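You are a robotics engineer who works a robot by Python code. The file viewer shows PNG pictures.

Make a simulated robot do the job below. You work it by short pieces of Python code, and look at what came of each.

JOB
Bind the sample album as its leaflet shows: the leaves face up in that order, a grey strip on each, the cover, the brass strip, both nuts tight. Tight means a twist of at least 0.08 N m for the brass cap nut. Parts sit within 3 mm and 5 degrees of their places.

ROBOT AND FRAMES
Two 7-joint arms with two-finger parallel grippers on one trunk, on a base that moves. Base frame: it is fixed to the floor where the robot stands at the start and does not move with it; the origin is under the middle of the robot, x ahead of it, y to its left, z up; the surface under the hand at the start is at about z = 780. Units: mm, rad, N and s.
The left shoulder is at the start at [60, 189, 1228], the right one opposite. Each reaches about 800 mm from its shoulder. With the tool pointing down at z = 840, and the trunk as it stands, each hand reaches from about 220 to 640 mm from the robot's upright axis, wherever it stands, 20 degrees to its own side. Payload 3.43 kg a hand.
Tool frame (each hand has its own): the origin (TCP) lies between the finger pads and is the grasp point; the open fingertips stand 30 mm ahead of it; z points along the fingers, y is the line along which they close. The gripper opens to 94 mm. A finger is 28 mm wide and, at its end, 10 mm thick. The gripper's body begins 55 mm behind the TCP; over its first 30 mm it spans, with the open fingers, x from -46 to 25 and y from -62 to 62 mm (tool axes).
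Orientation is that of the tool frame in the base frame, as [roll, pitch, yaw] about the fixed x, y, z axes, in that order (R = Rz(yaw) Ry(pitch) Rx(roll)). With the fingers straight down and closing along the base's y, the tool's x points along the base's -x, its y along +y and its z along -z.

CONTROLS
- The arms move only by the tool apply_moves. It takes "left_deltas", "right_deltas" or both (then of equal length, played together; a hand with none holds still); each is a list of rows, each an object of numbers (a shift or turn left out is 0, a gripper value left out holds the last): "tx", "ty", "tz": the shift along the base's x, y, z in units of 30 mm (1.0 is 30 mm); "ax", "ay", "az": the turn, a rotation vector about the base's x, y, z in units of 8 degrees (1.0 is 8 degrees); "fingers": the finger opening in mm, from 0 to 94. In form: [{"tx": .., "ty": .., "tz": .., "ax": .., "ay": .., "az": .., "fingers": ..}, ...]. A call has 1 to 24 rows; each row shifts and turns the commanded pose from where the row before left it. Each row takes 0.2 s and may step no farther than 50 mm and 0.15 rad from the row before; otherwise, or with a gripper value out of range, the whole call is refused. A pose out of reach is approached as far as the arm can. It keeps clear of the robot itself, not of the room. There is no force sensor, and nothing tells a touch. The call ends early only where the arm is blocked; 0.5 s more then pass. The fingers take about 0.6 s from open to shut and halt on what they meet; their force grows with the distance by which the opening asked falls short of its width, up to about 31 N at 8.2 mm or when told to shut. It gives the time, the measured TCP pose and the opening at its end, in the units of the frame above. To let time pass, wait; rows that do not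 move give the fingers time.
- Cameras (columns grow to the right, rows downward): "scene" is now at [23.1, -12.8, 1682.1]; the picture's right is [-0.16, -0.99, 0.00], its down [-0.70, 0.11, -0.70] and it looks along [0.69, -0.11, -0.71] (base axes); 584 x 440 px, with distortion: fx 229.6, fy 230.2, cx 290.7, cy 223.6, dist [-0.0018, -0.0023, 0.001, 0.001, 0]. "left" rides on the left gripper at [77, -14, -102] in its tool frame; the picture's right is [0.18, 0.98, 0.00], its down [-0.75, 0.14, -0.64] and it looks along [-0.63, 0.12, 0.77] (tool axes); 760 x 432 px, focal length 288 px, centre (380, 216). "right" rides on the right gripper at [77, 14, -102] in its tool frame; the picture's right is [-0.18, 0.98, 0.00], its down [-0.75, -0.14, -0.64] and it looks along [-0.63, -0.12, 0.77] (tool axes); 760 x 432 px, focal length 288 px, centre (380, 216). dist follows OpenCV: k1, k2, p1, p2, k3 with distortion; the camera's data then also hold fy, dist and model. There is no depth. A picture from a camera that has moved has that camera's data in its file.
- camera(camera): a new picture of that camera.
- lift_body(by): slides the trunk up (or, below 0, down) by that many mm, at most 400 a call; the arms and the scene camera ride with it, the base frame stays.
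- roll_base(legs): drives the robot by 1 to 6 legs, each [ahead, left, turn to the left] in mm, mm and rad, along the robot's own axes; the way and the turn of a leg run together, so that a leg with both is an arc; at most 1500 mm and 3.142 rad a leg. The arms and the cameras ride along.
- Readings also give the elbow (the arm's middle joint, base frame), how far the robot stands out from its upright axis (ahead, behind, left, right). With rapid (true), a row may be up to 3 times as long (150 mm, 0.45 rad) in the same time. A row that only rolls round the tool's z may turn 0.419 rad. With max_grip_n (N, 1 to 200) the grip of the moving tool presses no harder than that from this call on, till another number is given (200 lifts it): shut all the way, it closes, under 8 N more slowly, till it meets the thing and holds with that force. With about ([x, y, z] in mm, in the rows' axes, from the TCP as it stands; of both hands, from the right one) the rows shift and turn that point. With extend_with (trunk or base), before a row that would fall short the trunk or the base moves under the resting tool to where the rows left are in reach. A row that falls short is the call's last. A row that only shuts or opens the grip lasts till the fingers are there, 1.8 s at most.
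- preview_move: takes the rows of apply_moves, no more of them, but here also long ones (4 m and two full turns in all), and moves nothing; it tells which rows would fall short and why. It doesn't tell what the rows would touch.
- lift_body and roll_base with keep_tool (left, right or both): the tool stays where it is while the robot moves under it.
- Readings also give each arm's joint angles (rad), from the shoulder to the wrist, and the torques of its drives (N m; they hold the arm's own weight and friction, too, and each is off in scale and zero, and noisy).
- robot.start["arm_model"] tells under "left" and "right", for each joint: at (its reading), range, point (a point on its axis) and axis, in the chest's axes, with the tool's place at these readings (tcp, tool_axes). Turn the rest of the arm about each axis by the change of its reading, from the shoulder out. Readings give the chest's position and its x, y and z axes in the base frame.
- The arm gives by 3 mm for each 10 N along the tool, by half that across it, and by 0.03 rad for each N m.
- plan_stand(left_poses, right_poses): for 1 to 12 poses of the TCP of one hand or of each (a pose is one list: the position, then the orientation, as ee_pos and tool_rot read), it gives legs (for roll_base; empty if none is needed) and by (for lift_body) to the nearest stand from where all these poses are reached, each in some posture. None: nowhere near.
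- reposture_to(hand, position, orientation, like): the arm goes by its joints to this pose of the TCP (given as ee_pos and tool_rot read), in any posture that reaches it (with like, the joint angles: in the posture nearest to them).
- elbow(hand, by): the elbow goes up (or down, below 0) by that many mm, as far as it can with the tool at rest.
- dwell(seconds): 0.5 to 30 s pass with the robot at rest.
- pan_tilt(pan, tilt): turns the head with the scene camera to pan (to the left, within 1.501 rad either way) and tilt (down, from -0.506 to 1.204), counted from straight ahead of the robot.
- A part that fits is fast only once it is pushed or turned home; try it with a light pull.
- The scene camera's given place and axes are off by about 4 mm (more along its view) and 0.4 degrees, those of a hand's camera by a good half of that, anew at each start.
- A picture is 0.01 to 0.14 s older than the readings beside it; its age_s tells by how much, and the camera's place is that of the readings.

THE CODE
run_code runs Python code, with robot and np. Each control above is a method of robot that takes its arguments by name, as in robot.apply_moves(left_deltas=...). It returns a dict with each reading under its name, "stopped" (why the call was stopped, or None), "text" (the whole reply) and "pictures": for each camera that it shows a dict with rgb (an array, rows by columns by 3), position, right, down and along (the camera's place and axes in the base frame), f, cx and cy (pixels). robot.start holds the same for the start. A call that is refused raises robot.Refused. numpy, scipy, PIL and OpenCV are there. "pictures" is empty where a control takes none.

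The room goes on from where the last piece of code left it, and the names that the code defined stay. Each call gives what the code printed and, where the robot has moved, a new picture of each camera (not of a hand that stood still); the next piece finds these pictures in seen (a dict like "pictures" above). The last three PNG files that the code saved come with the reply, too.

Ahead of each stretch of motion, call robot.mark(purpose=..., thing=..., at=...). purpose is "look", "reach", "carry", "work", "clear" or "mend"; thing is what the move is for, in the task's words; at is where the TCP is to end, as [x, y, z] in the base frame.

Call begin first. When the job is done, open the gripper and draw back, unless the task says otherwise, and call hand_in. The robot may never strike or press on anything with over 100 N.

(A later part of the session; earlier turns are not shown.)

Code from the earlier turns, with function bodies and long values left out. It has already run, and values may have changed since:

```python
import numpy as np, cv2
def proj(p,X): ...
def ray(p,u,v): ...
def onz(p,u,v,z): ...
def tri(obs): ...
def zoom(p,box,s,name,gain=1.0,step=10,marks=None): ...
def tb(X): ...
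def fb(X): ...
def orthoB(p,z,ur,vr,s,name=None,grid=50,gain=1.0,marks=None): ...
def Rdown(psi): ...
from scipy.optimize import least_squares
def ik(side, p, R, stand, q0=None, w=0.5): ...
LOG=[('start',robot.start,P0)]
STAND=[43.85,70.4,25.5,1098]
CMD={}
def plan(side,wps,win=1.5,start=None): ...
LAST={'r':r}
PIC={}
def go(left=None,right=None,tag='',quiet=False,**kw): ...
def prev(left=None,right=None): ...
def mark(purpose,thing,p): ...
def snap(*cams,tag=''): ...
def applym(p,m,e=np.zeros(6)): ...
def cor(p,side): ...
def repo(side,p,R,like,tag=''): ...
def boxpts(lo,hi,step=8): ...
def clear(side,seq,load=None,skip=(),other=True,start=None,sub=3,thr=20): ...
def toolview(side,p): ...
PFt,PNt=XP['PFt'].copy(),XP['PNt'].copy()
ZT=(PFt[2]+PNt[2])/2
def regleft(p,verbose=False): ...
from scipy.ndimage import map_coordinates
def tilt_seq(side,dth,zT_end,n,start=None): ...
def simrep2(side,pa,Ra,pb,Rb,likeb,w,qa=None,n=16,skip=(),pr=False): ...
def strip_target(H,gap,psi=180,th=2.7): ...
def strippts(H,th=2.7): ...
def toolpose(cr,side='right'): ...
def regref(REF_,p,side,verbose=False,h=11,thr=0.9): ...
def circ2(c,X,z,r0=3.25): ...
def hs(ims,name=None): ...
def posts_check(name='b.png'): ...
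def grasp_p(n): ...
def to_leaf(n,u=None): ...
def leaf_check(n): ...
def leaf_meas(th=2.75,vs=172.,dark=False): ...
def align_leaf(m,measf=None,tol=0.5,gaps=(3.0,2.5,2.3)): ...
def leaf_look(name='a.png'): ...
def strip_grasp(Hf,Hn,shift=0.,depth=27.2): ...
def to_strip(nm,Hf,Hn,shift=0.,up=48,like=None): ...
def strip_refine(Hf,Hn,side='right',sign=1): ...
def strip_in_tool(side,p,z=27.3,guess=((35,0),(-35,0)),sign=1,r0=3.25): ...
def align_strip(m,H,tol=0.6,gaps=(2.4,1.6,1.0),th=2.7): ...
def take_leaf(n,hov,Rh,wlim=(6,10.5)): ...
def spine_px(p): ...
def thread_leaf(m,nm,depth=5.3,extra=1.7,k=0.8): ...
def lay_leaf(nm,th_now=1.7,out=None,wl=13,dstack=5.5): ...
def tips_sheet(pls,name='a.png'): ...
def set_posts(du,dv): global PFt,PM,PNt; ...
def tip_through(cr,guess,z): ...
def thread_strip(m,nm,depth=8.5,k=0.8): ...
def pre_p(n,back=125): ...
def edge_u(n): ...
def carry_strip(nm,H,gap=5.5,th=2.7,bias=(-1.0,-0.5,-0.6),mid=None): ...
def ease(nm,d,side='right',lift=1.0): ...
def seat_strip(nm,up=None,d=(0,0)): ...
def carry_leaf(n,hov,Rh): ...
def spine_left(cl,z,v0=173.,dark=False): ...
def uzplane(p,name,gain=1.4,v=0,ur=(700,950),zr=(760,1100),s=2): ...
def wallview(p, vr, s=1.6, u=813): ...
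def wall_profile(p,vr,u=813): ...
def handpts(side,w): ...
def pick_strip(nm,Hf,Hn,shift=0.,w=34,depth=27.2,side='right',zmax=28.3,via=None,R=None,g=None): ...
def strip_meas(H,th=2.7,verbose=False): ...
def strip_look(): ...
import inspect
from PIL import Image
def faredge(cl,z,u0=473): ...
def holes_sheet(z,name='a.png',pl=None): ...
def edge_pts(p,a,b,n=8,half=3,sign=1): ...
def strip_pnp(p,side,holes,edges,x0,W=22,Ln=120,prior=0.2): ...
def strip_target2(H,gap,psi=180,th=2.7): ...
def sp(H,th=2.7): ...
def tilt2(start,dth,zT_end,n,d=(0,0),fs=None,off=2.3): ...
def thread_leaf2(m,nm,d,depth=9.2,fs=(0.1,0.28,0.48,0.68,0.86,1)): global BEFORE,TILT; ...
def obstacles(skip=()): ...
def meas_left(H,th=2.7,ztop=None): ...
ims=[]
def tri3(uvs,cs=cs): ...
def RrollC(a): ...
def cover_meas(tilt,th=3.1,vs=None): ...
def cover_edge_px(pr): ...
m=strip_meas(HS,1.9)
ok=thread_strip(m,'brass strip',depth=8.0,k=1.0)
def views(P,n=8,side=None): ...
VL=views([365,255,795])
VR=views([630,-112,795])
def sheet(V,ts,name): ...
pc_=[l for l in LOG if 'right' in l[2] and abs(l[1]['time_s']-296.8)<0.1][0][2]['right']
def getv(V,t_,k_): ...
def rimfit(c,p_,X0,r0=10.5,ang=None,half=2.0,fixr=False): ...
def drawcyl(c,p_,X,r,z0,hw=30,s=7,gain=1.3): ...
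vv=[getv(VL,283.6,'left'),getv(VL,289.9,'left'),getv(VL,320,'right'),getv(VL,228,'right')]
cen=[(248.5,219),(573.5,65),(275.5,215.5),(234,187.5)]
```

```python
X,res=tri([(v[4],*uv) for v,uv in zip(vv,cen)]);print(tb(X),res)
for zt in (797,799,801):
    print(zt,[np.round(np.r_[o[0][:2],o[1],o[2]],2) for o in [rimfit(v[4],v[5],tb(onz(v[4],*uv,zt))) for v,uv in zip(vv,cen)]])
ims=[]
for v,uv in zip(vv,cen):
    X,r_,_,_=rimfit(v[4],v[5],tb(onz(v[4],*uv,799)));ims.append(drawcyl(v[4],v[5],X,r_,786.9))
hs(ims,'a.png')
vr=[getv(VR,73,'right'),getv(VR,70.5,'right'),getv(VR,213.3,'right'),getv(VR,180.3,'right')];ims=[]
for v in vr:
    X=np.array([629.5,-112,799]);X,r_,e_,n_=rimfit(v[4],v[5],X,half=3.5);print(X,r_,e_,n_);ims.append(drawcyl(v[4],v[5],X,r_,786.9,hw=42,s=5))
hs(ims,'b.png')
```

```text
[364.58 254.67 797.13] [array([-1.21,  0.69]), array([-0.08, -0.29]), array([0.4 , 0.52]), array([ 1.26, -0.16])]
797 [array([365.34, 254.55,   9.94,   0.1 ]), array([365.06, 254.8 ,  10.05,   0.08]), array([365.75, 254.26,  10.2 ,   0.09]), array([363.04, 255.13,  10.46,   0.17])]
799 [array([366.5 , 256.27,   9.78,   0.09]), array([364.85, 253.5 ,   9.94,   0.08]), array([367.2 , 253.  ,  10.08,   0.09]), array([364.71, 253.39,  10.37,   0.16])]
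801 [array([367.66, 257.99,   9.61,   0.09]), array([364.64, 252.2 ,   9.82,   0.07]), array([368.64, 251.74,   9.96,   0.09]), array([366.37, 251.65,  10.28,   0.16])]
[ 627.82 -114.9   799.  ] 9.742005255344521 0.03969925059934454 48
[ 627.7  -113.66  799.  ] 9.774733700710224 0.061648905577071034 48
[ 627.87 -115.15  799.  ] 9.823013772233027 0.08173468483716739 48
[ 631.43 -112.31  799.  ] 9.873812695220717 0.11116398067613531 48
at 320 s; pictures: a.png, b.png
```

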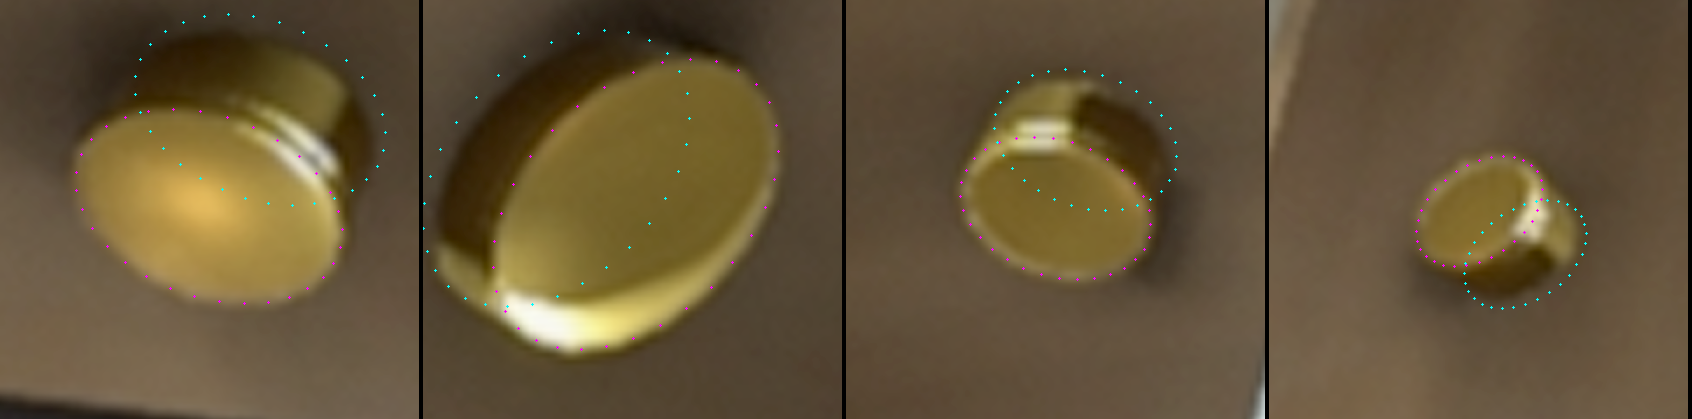

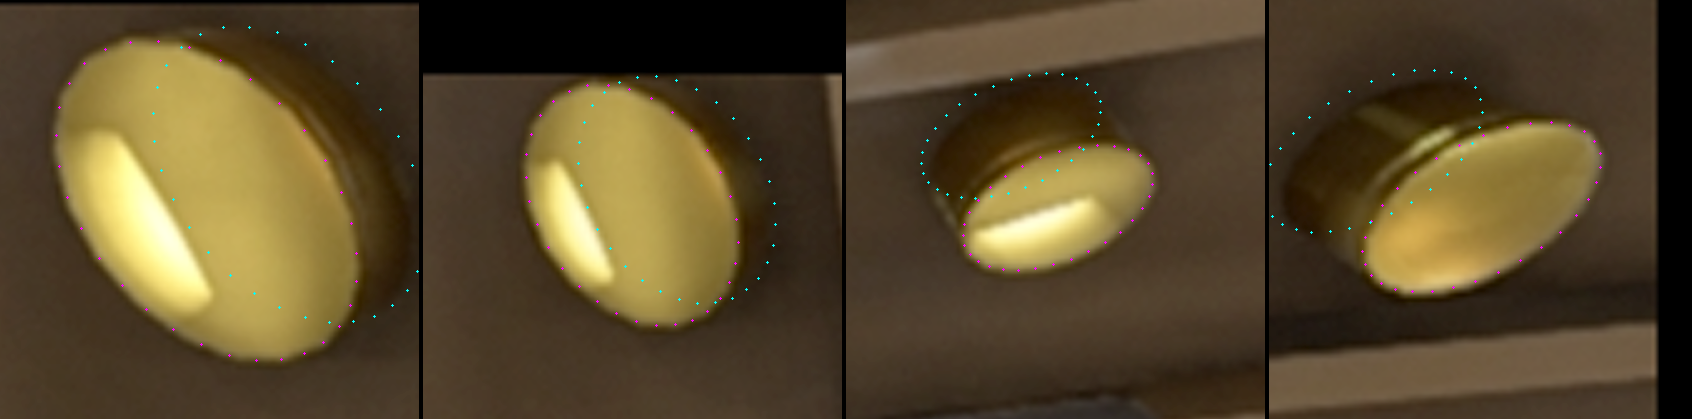

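```python
for v in vr:
    X,r_,e_,n_=rimfit(v[4],v[5],[629,-113,797.],half=3.5);print(X,round(r_,2),round(e_,2),tb(v[4]['position']))
hs([orthoB(v[4],795,(585,665),(-160,-70),6,None,grid=10,gain=1.3) for v in (vr[0],vr[2])],'a.png')
STAND[3]=LAST['r']['chest position'][2]
for psi in (160,165,170): print(psi,ik('right',[629,-113,819],Rdown(psi),STAND,np.array([0.55,0.8,0.45,1.3,0,0.5,-2.9]),0.1))
for psi in (160,163,166,169):
    s=plan('right',[([413,160,900],None,28,30),([629,-113,880],Rdown(psi),28,45),([629,-113,819],None,28,30)]);print(psi,end=' ');prev(right=s)
print(LAST['r'].keys())
```

```text
[ 628.96 -114.5   797.  ] 9.91 0.04 [ 560.3  -138.38  917.01]
[ 628.52 -113.36  797.  ] 9.89 0.06 [ 560.27 -137.85  964.51]
[ 630.22 -113.74  797.  ] 10.0 0.08 [ 495.38 -194.79  911.83]
[ 629.93 -114.74  797.  ] 10.02 0.11 [729.17  45.94 929.3 ]
160 (array([ 0.53,  0.78,  0.44,  1.32, -0.  ,  0.59, -2.88]), np.float64(7.330711651446081e-06))
165 (array([ 0.53,  1.09, -0.19,  1.71, -0.01,  0.53, -2.95]), np.float64(0.8351253590854842))
170 (array([ 0.51,  1.1 , -0.21,  1.73, -0.07,  0.52, -2.95]), np.float64(7.968817266271589))
160 13 rows: every row is in reach
163 13 rows: every row is in reach
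166 13 rows: every row is in reach
169 13 rows: every row is in reach
dict_keys(['stopped', 'text', 'time_s', 'left_ee_pos', 'left_tool_rot', 'left_gripper_width', 'left_joint angles', 'left_joint torques', 'left_elbow', 'right_ee_pos', 'right_tool_rot', 'right_gripper_width', 'right_joint angles', 'right_joint torques', 'right_elbow', "right joints allow a turn about the tool's z of", 'trunk travel left (down, up)', 'robot x, y, heading', 'stands out', 'chest position', 'chest axes', 'head pan, tilt', 'pictures'])
at 320 s; pictures: scene, a.png
```

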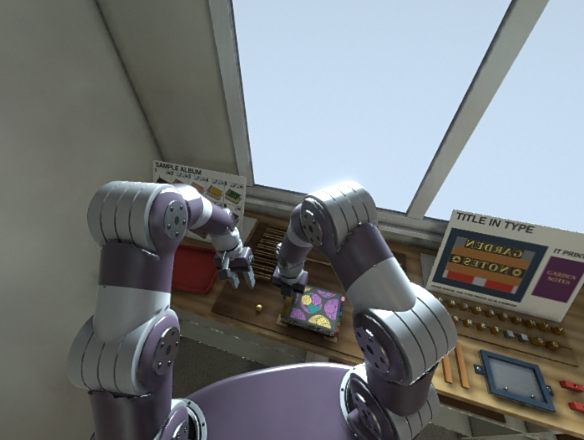

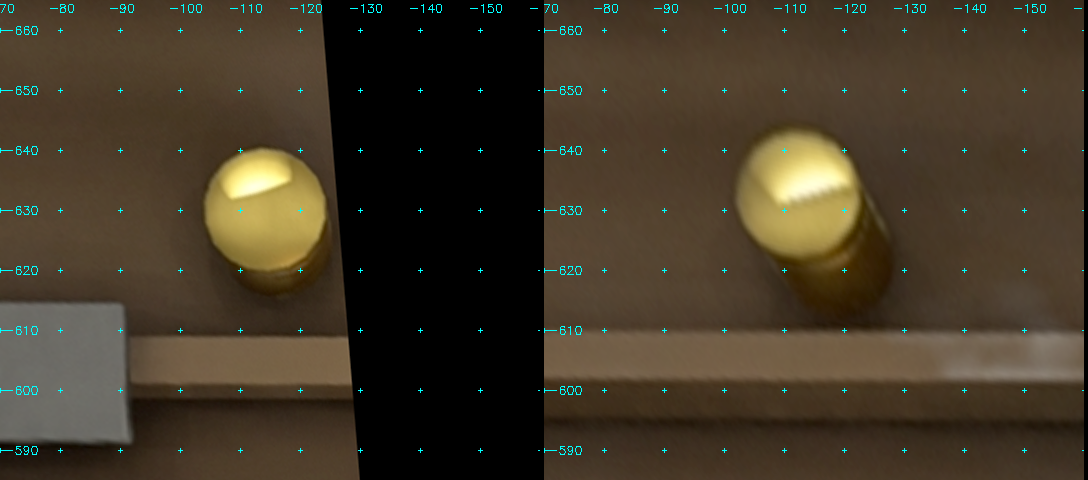

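```python
p,R,w=CMD['right'];pd=p+[0,0,-0.8];pu=np.array([440,156,897.])
mark('clear','brass strip',pu)
s=[(pd,R,0),(pd,R,29)]+plan('right',[(pd+[2,0,13],R,30,14),(pu,Rdown(172),30,22)],start=(pd,R,29))
go(right=s,tag='up',max_grip_n=200)
S_=snap('left','right',tag='brass placed');PREF=S_['right']
hs([zoom(S_['left'],(150,0,300,200),4,None,gain=1.2),zoom(PREF,(310,60,460,260),4,None,gain=1.2)],'a.png')
tips_sheet([l[2]['left'] for l in LOG if 'left' in l[2] and 'placed' in l[0]][-3:],'b.png')
```

```text
up right rows 6 at [442.99 156.01 897.3 ] err [2.99 0.01 0.3 ] rot err deg [0.21 0.43 0.33] w 29.9 q [-0.271, 0.312, 0.543, 1.792, 0.016, 0.496, -2.307] chest z 1095.3 t 321.9
at 322 s; pictures: scene, right, a.png, b.png
```

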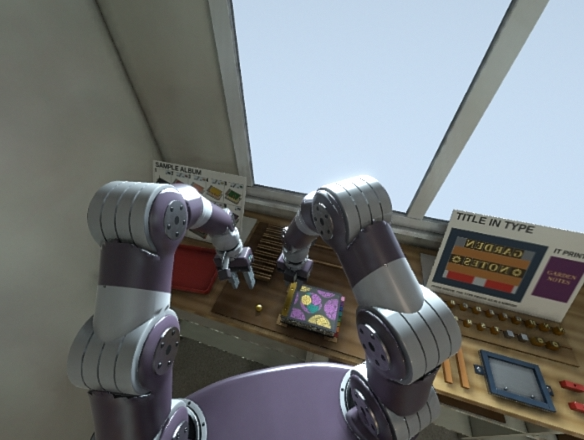

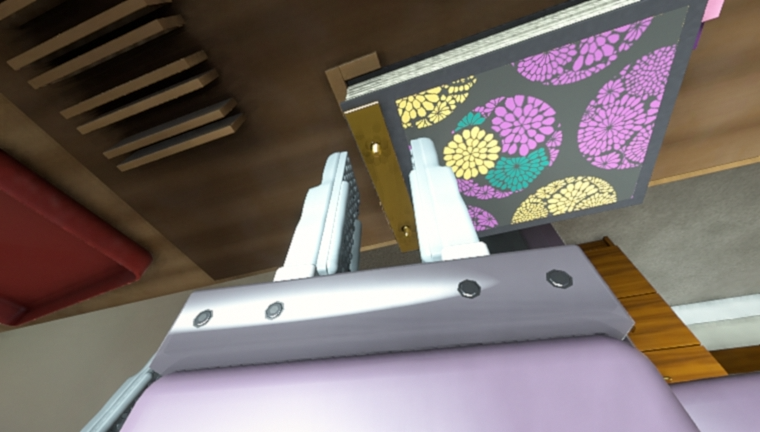

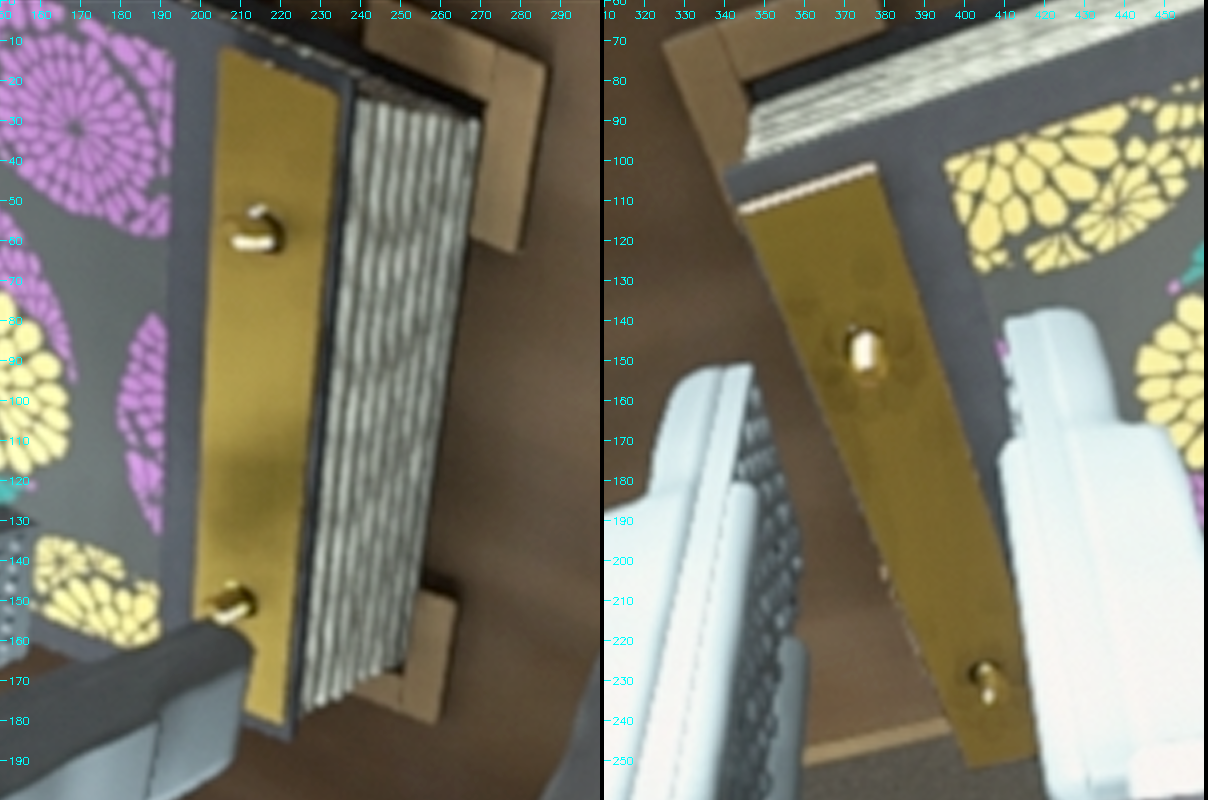

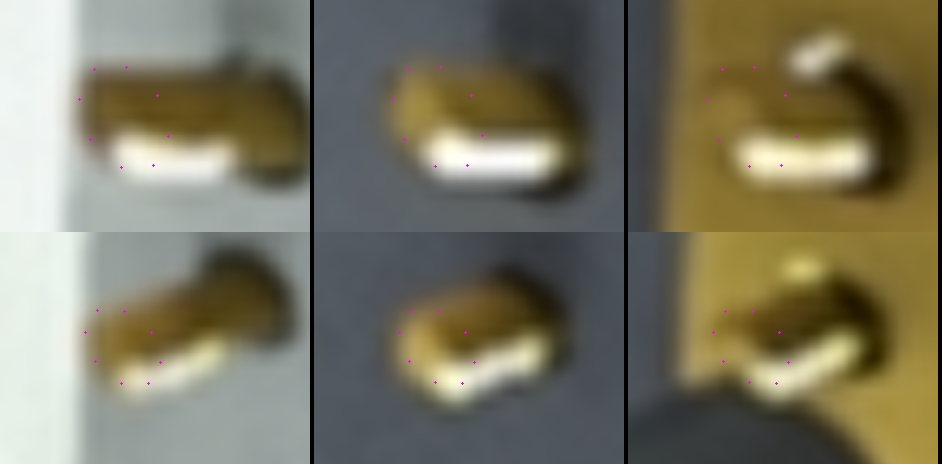

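```python
NR=np.array([629.4,-114.1,797.]);pp=np.array([629.4,-114.1,850.])
q1,o=simrep2('right',*CMD['right'][:2],pp,Rdown(0),[0.53,0.7,0.44,1.35,0,0.6,-0.1],30)
assert min([v[0] for v in o.values()]+[99])>10
mark('reach','right cap nut',pp);repo('right',pp,Rdown(0),q1,'over nut')
def nut_in_tool(side,pr,zt,guess=(0,0),name='a.png',fixr=False,ang=None,half=3.0):
    tc=toolview(side,pr);q=dict(tc)
    for k in ('position','right','down','along'): q[k]=fb(tc[k])
    X,r_,e_,n_=rimfit(q,pr,[guess[0],guess[1],zt],r0=9.95,half=half,fixr=fixr,ang=ang);print('nut in tool',X,'r',round(r_,2),round(e_,2),n_)
    if name: Image.fromarray(drawcyl(q,pr,X,r_,zt+10,hw=40,s=7)).save(name)
    return X,r_
pr=snap('right')['right'];X,r_=nut_in_tool('right',pr,53.)
c=cor(pr,'right');print(rimfit(c,pr,NR),toolpose(c)[0])
```

```text
q0 [-0.28  0.31  0.55  1.79  0.    0.49 -2.28] 0.0 q1 [ 0.53  0.71  0.44  1.35 -0.    0.65 -0.08] 0.0 len 346.0 box [ 440.  -114.1  850. ] [629.4 156.  897. ]
clear 15 {('hand', 'board'): (34.5, 14), ('hand', 'bench'): (40.0, 14), ('hand', 'postF'): (19.1, 0), ('hand', 'stack'): (22.2, 3), ('hand', 'rails'): (18.0, 14), ('hand', 'nutR'): (14.0, 14)}
over nut right at [ 629.41 -114.26  850.  ] err [ 0.01 -0.16  0.  ] rot err [ 0.09  0.4  -0.09] q [0.532, 0.71, 0.426, 1.36, 0.002, 0.649, -0.087] chest 1095.6 t 324.3
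nut in tool [-1.36 -0.09 53.  ] r 10.15 0.06 48
(array([ 630.32, -113.95,  797.  ]), np.float64(10.108058674004246), np.float64(0.07206485375960447), np.int64(48)) [ 629.7  -114.07  849.55]
at 324 s; pictures: scene, right, a.png
```

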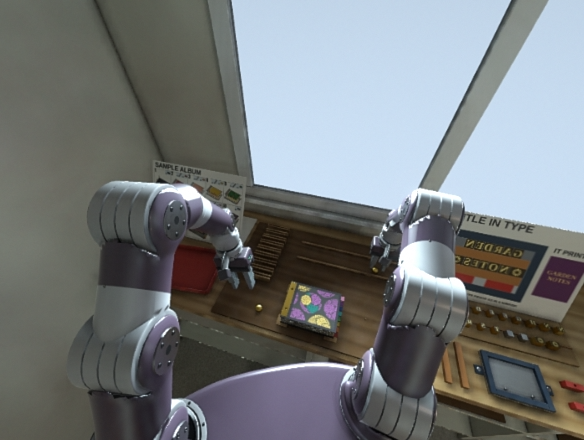

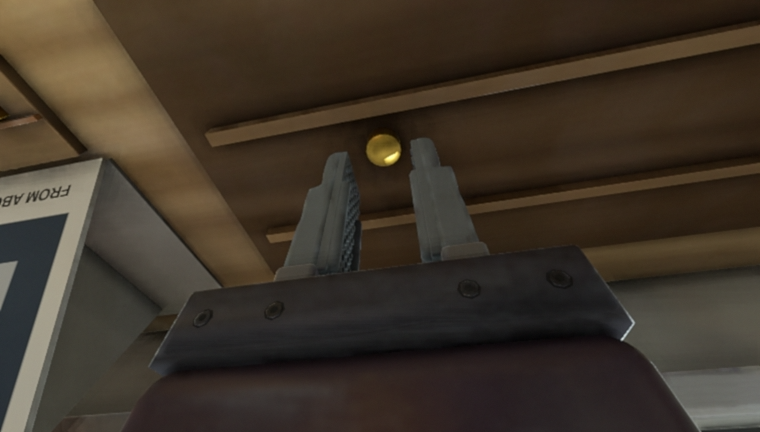

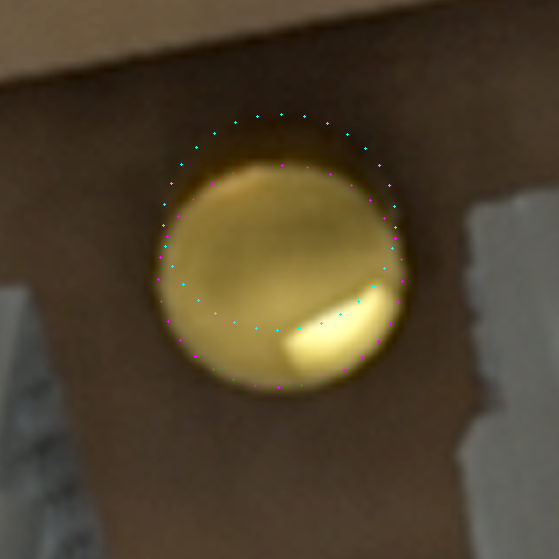

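```python
gN=np.array([630.1,-114.0,819.5]);R0=Rdown(0)
mark('reach','right cap nut',gN);r=go(right=plan('right',[(gN+[0,0,9],R0,30,15),(gN,R0,30,6)],win=1.2),tag='down');print(r['right_joint torques'])
pr=snap('right')['right'];X,r_=nut_in_tool('right',pr,22.5);c=cor(pr,'right');print(toolpose(c)[0])
```

```text
down right rows 5 at [ 631.83 -113.77  818.6 ] err [ 1.73  0.23 -0.9 ] rot err deg [-0.09  0.29  0.08] w 29.9 q [0.529, 0.782, 0.442, 1.321, 0.0, 0.602, -0.086] chest z 1095.6 t 325.8
[0.02, -15.08, -9.61, -3.36, 0.03, 0.06, 0.06]
nut in tool [-0.26 -1.55 22.5 ] r 10.22 0.08 48
[ 631.65 -112.04  817.34]
at 326 s; pictures: scene, right, a.png
```

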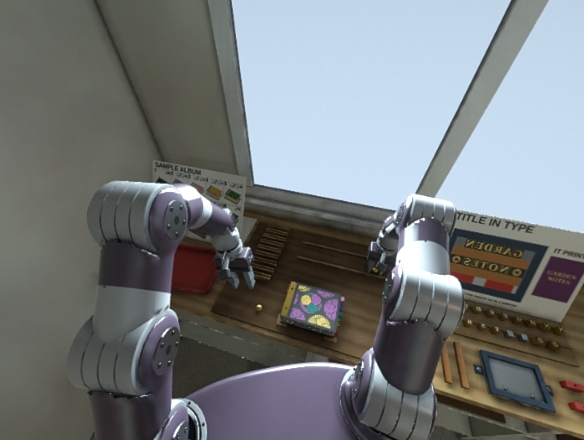

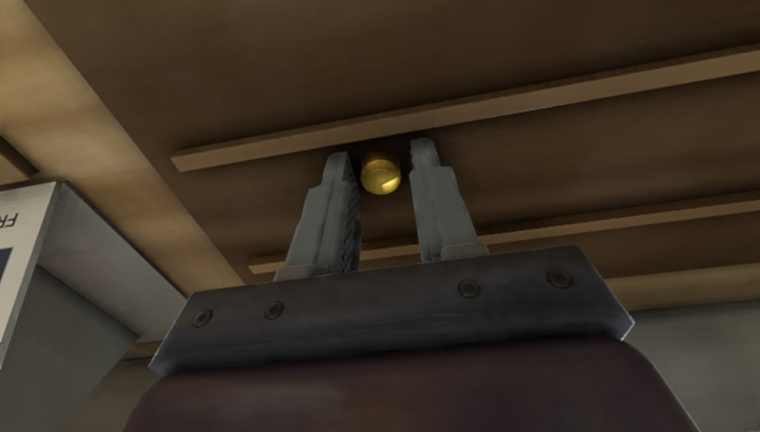

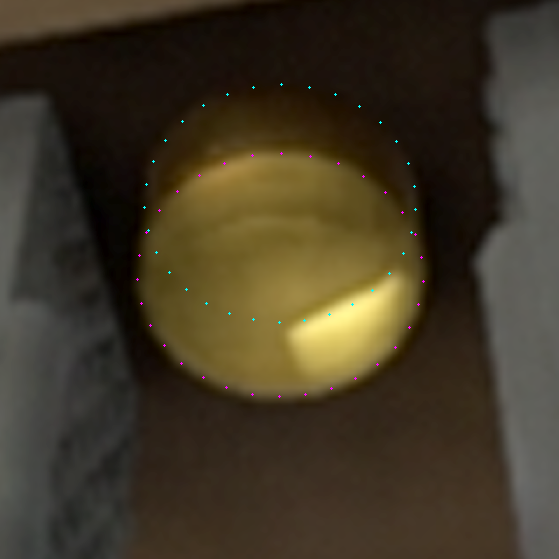

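```python
r=go(right=[(gN+[-0.3,-0.3,0.7],R0,30),(gN+[-0.3,-0.3,0.7],R0,0)],tag='close',max_grip_n=16);print(r['right_joint torques'])
pr=snap('right')['right'];PN1=pr
ang=np.r_[np.arange(-55,56,5.),np.arange(125,236,5.)]
X,r_=nut_in_tool('right',pr,21.5,ang=ang);c=cor(pr,'right');print(toolpose(c)[0])
```

```text
close right rows 2 at [ 630.63 -113.35  819.9 ] err [ 0.83  0.95 -0.3 ] rot err deg [ 0.26 -0.06  0.14] w 19.1 q [0.532, 0.773, 0.445, 1.328, 0.009, 0.592, -0.096] chest z 1095.6 t 327.3
[0.3, -15.89, -9.81, -3.34, 0.08, 0.19, 0.0]
nut in tool [-0.45 -0.17 21.5 ] r 10.05 0.11 44
[ 630.86 -113.56  817.32]
at 327 s; pictures: scene, right, a.png
```

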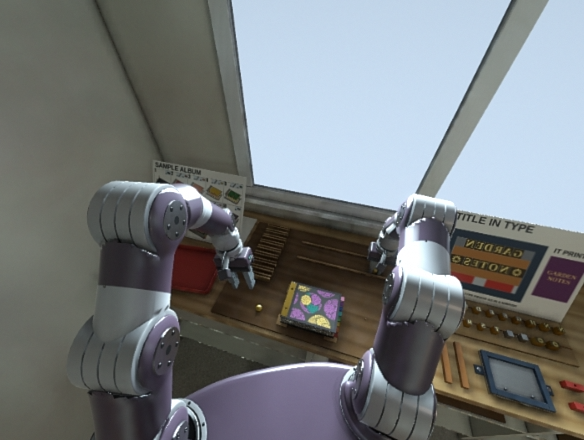

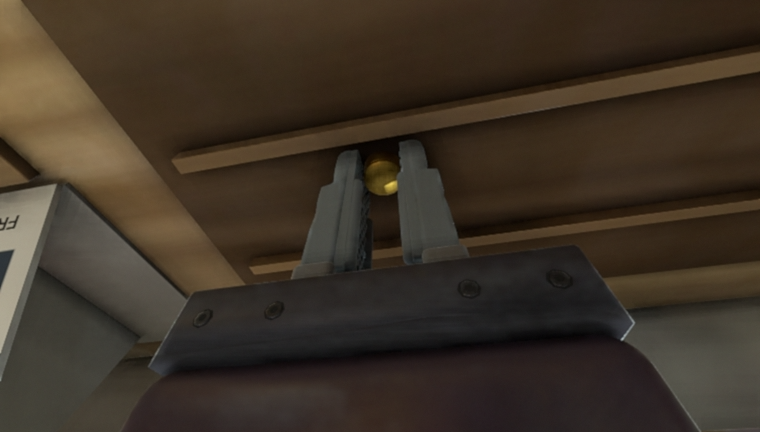

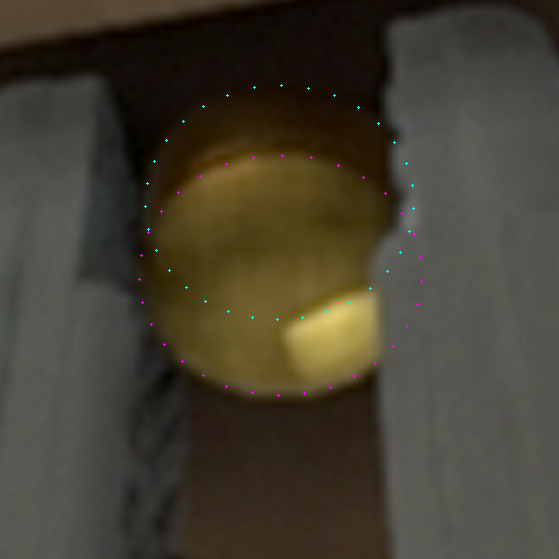

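```python
_ob3=obstacles
def obstacles(skip=()):
    O=_ob3(skip)
    if 'stack' in O: O['stack']=([340,-12,780],[475,175,838])
    return O
nutp=boxpts([-10,-10,21],[10,10,31.2],5)
p,R,w=CMD['right'];pH=np.array([PFt[0]-0.5,PFt[1],ZT+31+12])
s=plan('right',[(p+[0,0,24],R,0,14),([590,-50,882],Rdown(35),0,30,0.147),(pH+[14,-14,9],Rdown(135),0,30,0.147),(pH,Rdown(143),0,12,0.147)])
o=clear('right',s,nutp,thr=25,skip=('nutR',));assert 'every row' in prev(right=s)
mark('carry','right cap nut',pH);go(right=s,tag='nut hover')
S_=snap('left','right');cl=regleft(S_['left'],True)
hs([zoom(S_['left'],(140,100,260,200),7,None,gain=1.4,marks=[proj(cl,fb(PFt)),proj(cl,fb(PFt+[0,0,22]))]),zoom(S_['right'],(320,90,450,230),5,None,gain=1.2,marks=[proj(cor(S_['right'],'right'),fb(PFt))])],'a.png')
```

```text
clear 22 {('hand', 'board'): (6.3, 0), ('hand', 'bench'): (11.8, 0), ('hand', 'postF'): (12.6, 21), ('hand', 'stack'): (20.6, 21), ('hand', 'rails'): (0.0, 0), ('load', 'board'): (5.1, 0), ('load', 'bench'): (10.6, 0), ('load', 'postF'): (11.4, 21), ('load', 'stack'): (19.4, 21), ('load', 'rails'): (0.0, 0)}
22 rows: every row is in reach
nut hover right rows 22 at [441.61 161.   890.1 ] err [-0.29  0.73  1.53] rot err deg [-0.24  0.11 -0.24] w 19.1 q [-0.29, 0.326, 0.564, 1.77, -0.005, 0.483, -1.752] chest z 1095.7 t 332.5
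[286.  16.] [-0.36  0.64] 0.983
[279.  62.] [0.24 0.23] 0.942
[258. 181.] [0.31 0.15] 0.987
[263. 150.] [0.67 0.52] 0.867
[558. 103.] [-0.65 -0.57] 0.997
[570. 182.] [-0.45 -0.13] 0.971
[697. 385.] [-0.27 -0.82] 0.996
[358.  94.] [ 0.06 -0.11] 0.963
reg 7 [0.04 0.01 0.73] [ 0.04  0.02 -0.07] 0.49486091237218943
at 333 s; pictures: scene, right, a.png
```

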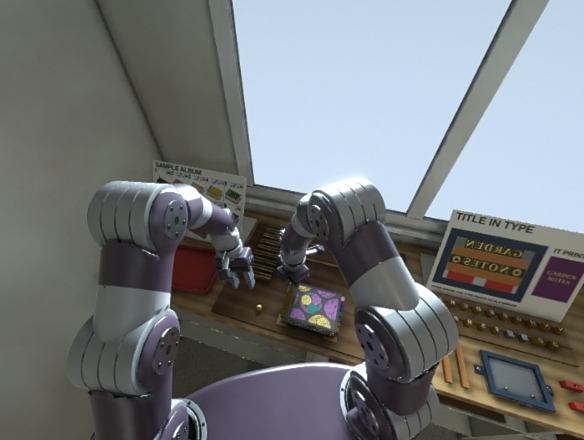

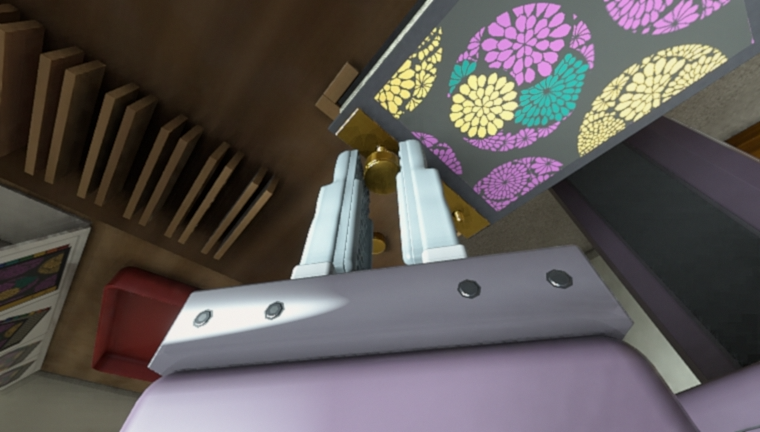

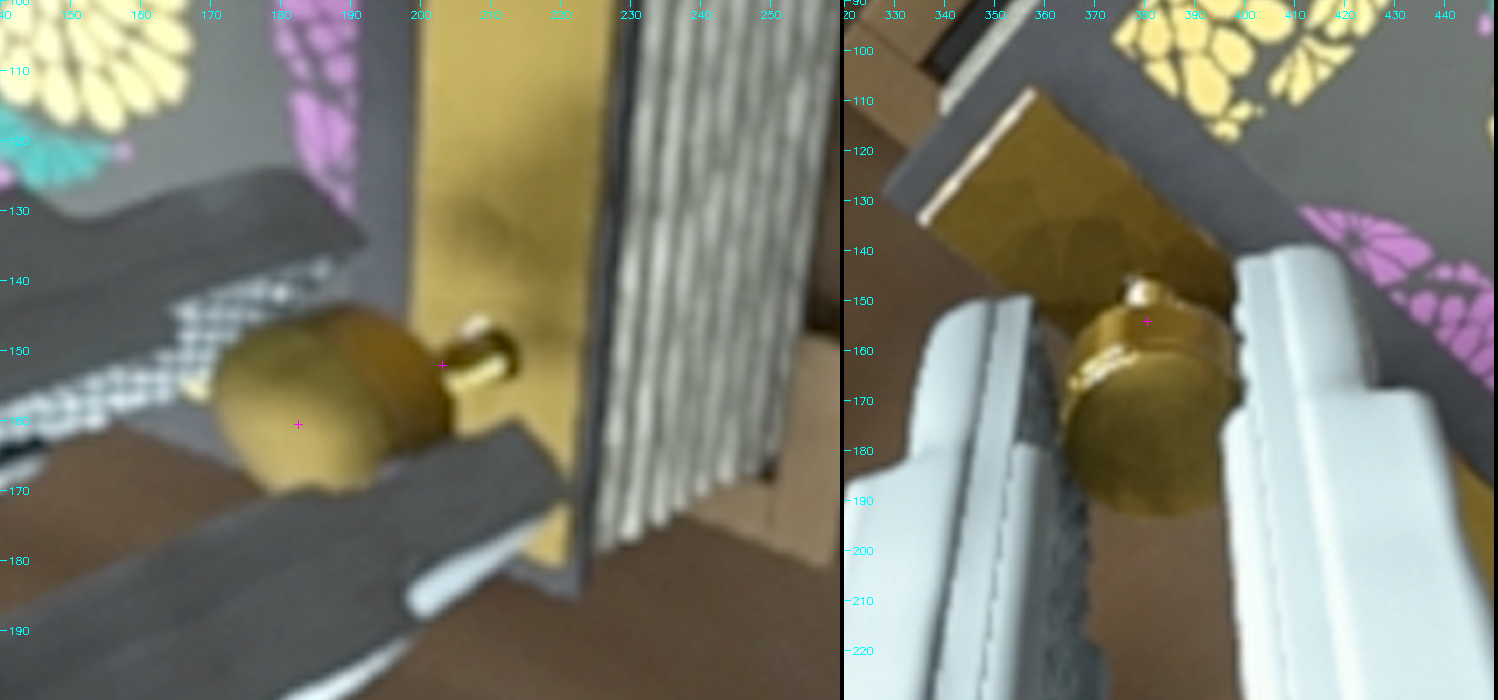

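```python
ZC=835.8
def samp_plane(c,rgb,U,V,z):
    uv=proj(c,fb(np.stack([U,V,np.full_like(U,z)],-1)));g=rgb.astype(float)@[0.4,0.4,0.2]
    ok=np.isfinite(uv).all(-1)&(uv[...,0]>1)&(uv[...,0]<758)&(uv[...,1]>1)&(uv[...,1]<430);uv=np.nan_to_num(uv)
    return map_coordinates(g,[uv[...,1],uv[...,0]],order=1,mode='nearest').astype(np.float32),ok
def regcover(p_,side,ref,z=None,verbose=True,prior=(1.5,0.004),thr=0.8):
    z=z or ZC;g0=cor(p_,side);c=g0;us=np.arange(340,476,0.4);vs=np.arange(0,150,0.4);U,V=np.meshgrid(us,vs,indexing='ij')
    A,okA=samp_plane(ref,ref['rgb'],U,V,z);A=cv2.GaussianBlur(A,(0,0),1.2)
    for it in range(3):
        Bm,okB=samp_plane(c,p_['rgb'],U,V,z);Bm=cv2.GaussianBlur(Bm,(0,0),1.2);X=[];Y=[];h=22;sr=12 if it==0 else 4
        for i in range(h+sr,len(us)-h-sr,22):
            for j in range(h+sr,len(vs)-h-sr,22):
                T=A[i-h:i+h+1,j-h:j+h+1];W=Bm[i-h-sr:i+h+sr+1,j-h-sr:j+h+sr+1]
                if not(okA[i-h:i+h+1,j-h:j+h+1].all() and okB[i-h-sr:i+h+sr+1,j-h-sr:j+h+sr+1].all()) or T.std()<8: continue
                M=cv2.matchTemplate(W,T,cv2.TM_CCOEFF_NORMED);a,b=np.unravel_index(M.argmax(),M.shape)
                if M[a,b]<thr or a in(0,2*sr) or b in (0,2*sr): continue
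                da=0.5*(M[a-1,b]-M[a+1,b])/(M[a-1,b]-2*M[a,b]+M[a+1,b]);db=0.5*(M[a,b-1]-M[a,b+1])/(M[a,b-1]-2*M[a,b]+M[a,b+1])
                X.append(fb([us[i],vs[j],z]));Y.append(proj(c,fb([us[i]+(a+da-sr)*0.4,vs[j]+(b+db-sr)*0.4,z])))
        X=np.array(X);Y=np.array(Y)
        f=lambda e:np.r_[((proj(applym(g0,np.zeros(6),e),X)-Y)/0.3).ravel(),e[:3]/prior[0],e[3:]/prior[1]]
        s=least_squares(f,np.zeros(6),x_scale=[1,1,1,.003,.003,.003],loss='soft_l1');c=applym(g0,np.zeros(6),s.x)
    c['rgb']=p_['rgb']
    if verbose: print('regcover',len(X),s.x[:3],np.degrees(s.x[3:]),'rms',np.sqrt(np.mean((proj(c,X)-Y)**2)).round(2))
    return c
CREF=regleft([l for l in LOG if l[0]=='cover placed'][0][2]['left'])
pth=[l for l in LOG if 'right' in l[2] and abs(l[1]['time_s']-320.1)<0.15][-1][2]['right']
cs_=[regcover(q,'right',CREF) for q in (pth,PREF,PIC['right'])];cl2=regcover(PIC['left'],'left',CREF)
def postdraw(c,P,hw=13,s=14,z0=837.7):
    uv=proj(c,fb(P-[0,0,4]));im=zoom(c,(uv[0]-hw,uv[1]-hw,uv[0]+hw,uv[1]+hw),s,None,step=0,gain=1.3).copy()
    for z,r_,col in ((P[2]-0.4,2.4,(255,0,255)),(z0,3.4,(0,255,255))):
        for t in np.linspace(0,6.283,17):
            q=proj(c,fb([P[0]+r_*np.cos(t),P[1]+r_*np.sin(t),z]));cv2.circle(im,(int(round((q[0]-uv[0]+hw)*s)),int(round((q[1]-uv[1]+hw)*s))),2,col,-1)
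    return im[:2*hw*s-1,:2*hw*s-1]
hs([np.vstack([postdraw(c,P) for P in (PFt,PNt)]) for c in cs_+[cl2]],'a.png')
```

```text
regcover 113 [ 0.31 -0.82  2.18] [-0.06 -0.52  0.5 ] rms 0.26
regcover 118 [-0.17 -0.89  3.03] [ 0.04 -0.71  0.43] rms 0.34
regcover 82 [-1.62 -3.25  3.18] [ 0.21 -1.24  0.13] rms 0.25
regcover 126 [ 1.05 -0.26  0.99] [ 0.   -0.02  0.04] rms 0.14
at 333 s; pictures: a.png
```

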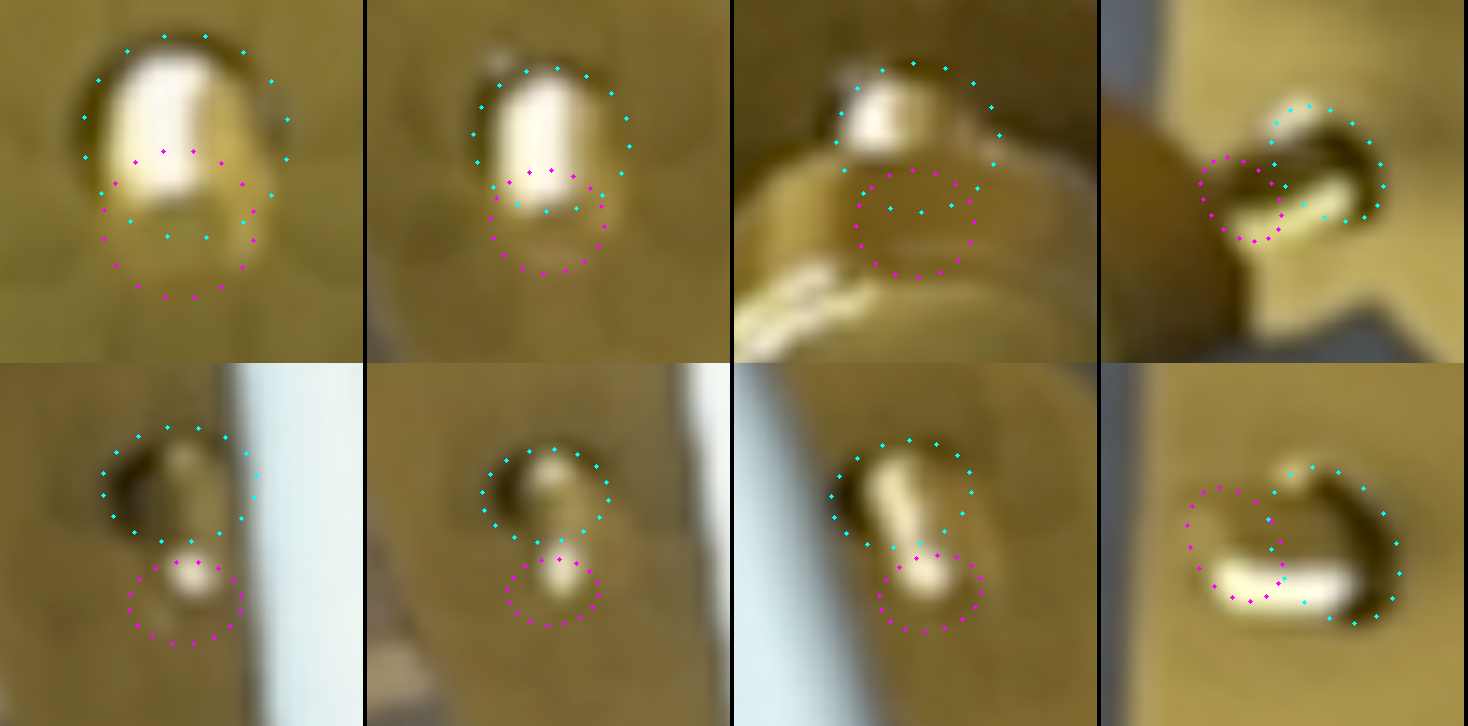

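```python
src=inspect.getsource(regcover).replace("c['rgb']=p_['rgb']","c['rgb']=p_['rgb'];c['corr']=(proj(ref,X),Y);c['g0']=g0");exec(src)
def plane_pts(ref,uv,pl):
    d=np.array([tb(ray(ref,a,b)) for a,b in uv]);o=tb(ref['position']);n=np.array([-pl[1],-pl[2],1.]);c0=np.array([407,150,pl[0]])
    return o+d*(((c0-o)@n)/(d@n))[:,None]
cs_=[regcover(q,'right',CREF,verbose=False) for q in (pth,PREF,PIC['right'])]
DIR=[np.array([tb(ray(CREF,a,b)) for a,b in c['corr'][0]]) for c in cs_];oL=tb(CREF['position'])
def ppts(d,pl):
    n=np.array([-pl[1],-pl[2],1.]);c0=np.array([407,150,pl[0]]);return oL+d*(((c0-oL)@n)/(d@n))[:,None]
def f(x):
    r=[]
    for i,c in enumerate(cs_):
        e=x[3+6*i:9+6*i];r+=[((proj(applym(c['g0'],np.zeros(6),e),fb(ppts(DIR[i],x[:3])))-c['corr'][1])/0.5).ravel(),e[:3]/1.0,e[3:]/0.002]
    return np.concatenate(r)
s=least_squares(f,np.r_[835.8,0,0,np.zeros(18)],x_scale=[1,.01,.01]+[1,1,1,.003,.003,.003]*3,loss='soft_l1');PLN=s.x[:3];print(PLN[0],np.degrees(PLN[1:]))
for i in range(3): print(s.x[3+6*i:6+6*i],np.degrees(s.x[6+6*i:9+6*i]))
def regcover2(p_,side,verbose=True):
    c=regcover(p_,side,CREF,verbose=False);X=fb(plane_pts(CREF,c['corr'][0],PLN));Y=c['corr'][1];g0=c['g0']
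    f=lambda e:np.r_[((proj(applym(g0,np.zeros(6),e),X)-Y)/0.5).ravel(),e[:3]/1.2,e[3:]/0.002]
    s=least_squares(f,np.zeros(6),x_scale=[1,1,1,.003,.003,.003],loss='soft_l1');c=applym(g0,np.zeros(6),s.x);c['rgb']=p_['rgb']
    if verbose: print('regcover2',len(X),s.x[:3],np.degrees(s.x[3:]),'rms',np.sqrt(np.mean((proj(c,X)-Y)**2)).round(2))
    return c
cs2=[regcover2(q,'right') for q in (pth,PREF,PIC['right'])]
hs([np.vstack([postdraw(c,P) for P in (PFt,PNt)]) for c in cs2],'a.png')
cr=cs2[2];pt,Rt=toolpose(cr);print('tool',pt)
Xn,r_=nut_in_tool('right',PIC['right'],21.,ang=np.r_[np.arange(125,236,5.)],name='b.png',fixr=True)
ims=[]
o_t=toolview('right',PIC['right'])['position'];X0=np.array([-0.45,-0.1,21.5])
for zt in (20,21,22):
    Xt=o_t+(X0-o_t)*(zt-o_t[2])/(X0[2]-o_t[2]);W=Rt@Xt+pt;print(zt,Xt,W-PFt);ims.append(drawcyl(cl2,PIC['left'],W,10,W[2]-10,hw=26,s=10))
hs(ims,'c.png')
```

```text
837.1721384622095 [-0.07 -0.5 ]
[0.64 0.03 1.38] [0.05 0.05 0.09]
[0.27 0.3  1.09] [0.11 0.01 0.03]
[ 0.35 -0.54  0.92] [ 0.04 -0.06  0.02]
regcover2 113 [0.64 0.03 1.39] [0.05 0.05 0.09] rms 0.26
regcover2 118 [0.27 0.3  1.09] [0.11 0.01 0.03] rms 0.35
regcover2 82 [ 0.35 -0.55  0.93] [ 0.04 -0.06  0.02] rms 0.25
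tool [440.93 160.63 889.24]
nut in tool [-7.22 -0.72 21.  ] r 9.95 0.02 3
20 [ 0.5   0.06 20.  ] [-1.08 -0.1  23.68]
21 [-0.13 -0.05 21.  ] [-1.52  0.36 22.68]
22 [-0.77 -0.15 22.  ] [-1.96  0.82 21.67]
at 333 s; pictures: a.png, b.png, c.png
```

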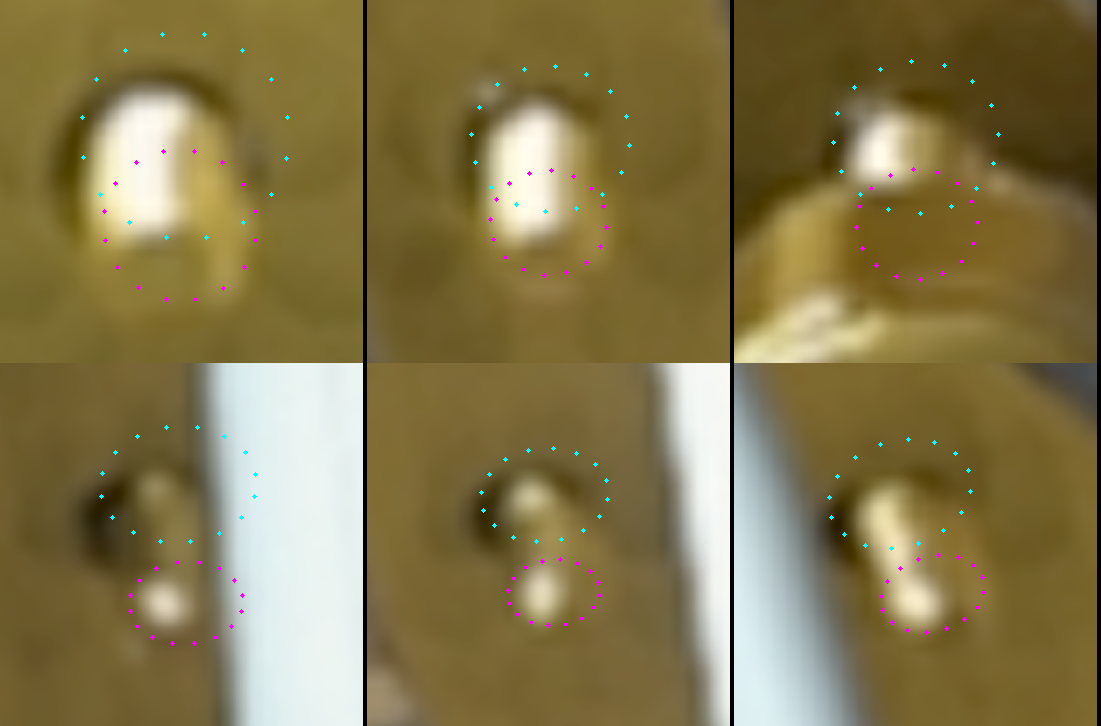

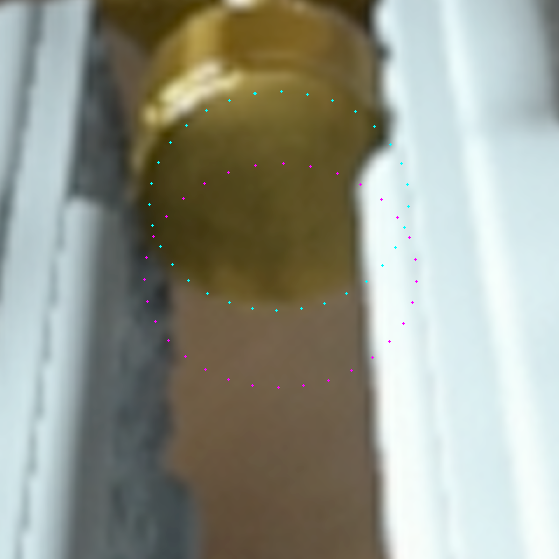

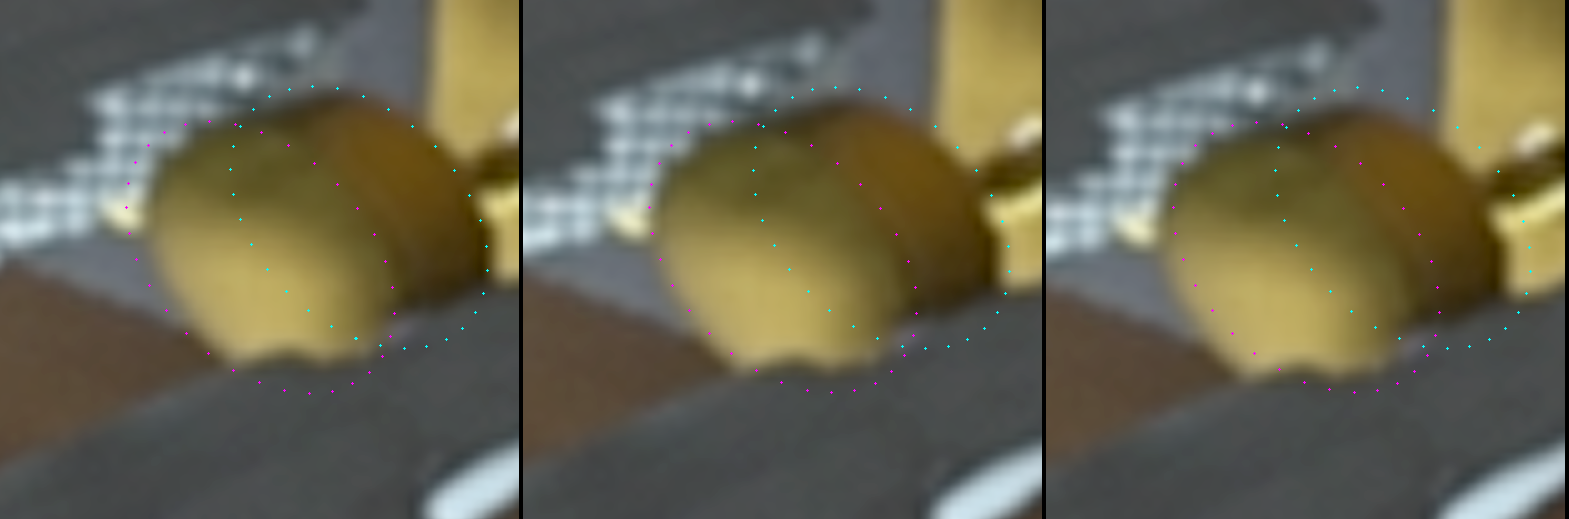

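```python
PFr=PFt+[-1.0,0.45,0.4];NT=np.array([-0.13,-0.05,21.])
def nut_off(side='right',P=None):
    S_=snap('left','right');c=regcover2(S_[side],side);pt,Rt=toolpose(c,side);W=Rt@(NT+[0,0,10])+pt;P=PFr if P is None else P
    print('nut bottom - tip',W-P,'axis lean deg',np.degrees(Rt[:2,2]));return W-P
p,R,w=CMD['right'];p2=p+[0.45,0.1,-9.2]
s=plan('right',[(p2,Rdown(202),0,5,0.147)],win=1.0);o=clear('right',s,thr=40);assert 'every row' in prev(right=s)
mark('carry','right cap nut',p2);r=go(right=s,tag='wind');print(r['right_joint torques'],r["right joints allow a turn about the tool's z of"])
d=nut_off()
hs([zoom(PIC['left'],(140,100,260,200),6,None,gain=1.4),zoom(PIC['right'],(320,90,450,230),4.3,None,gain=1.2)],'a.png')
```

```text
clear 9 {('hand', 'postF'): (3.4, 8), ('hand', 'stack'): (11.4, 8)}
9 rows: every row is in reach
wind right rows 9 at [442.52 159.78 879.9 ] err [ 0.17 -0.6   0.53] rot err deg [-0.08 -0.03 -0.11] w 19.1 q [-0.286, 0.353, 0.574, 1.754, -0.005, 0.461, -2.791] chest z 1095.7 t 334.8
[0.5, -11.35, -8.9, -3.47, 0.06, 0.11, 0.0] [5.76, -0.175]
regcover2 99 [-0.05 -0.09  1.45] [ 0.2  -0.06 -0.12] rms 0.36
nut bottom - tip [2.09 0.34 2.69] axis lean deg [0.14 0.05]
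at 335 s; pictures: scene, right, a.png
```

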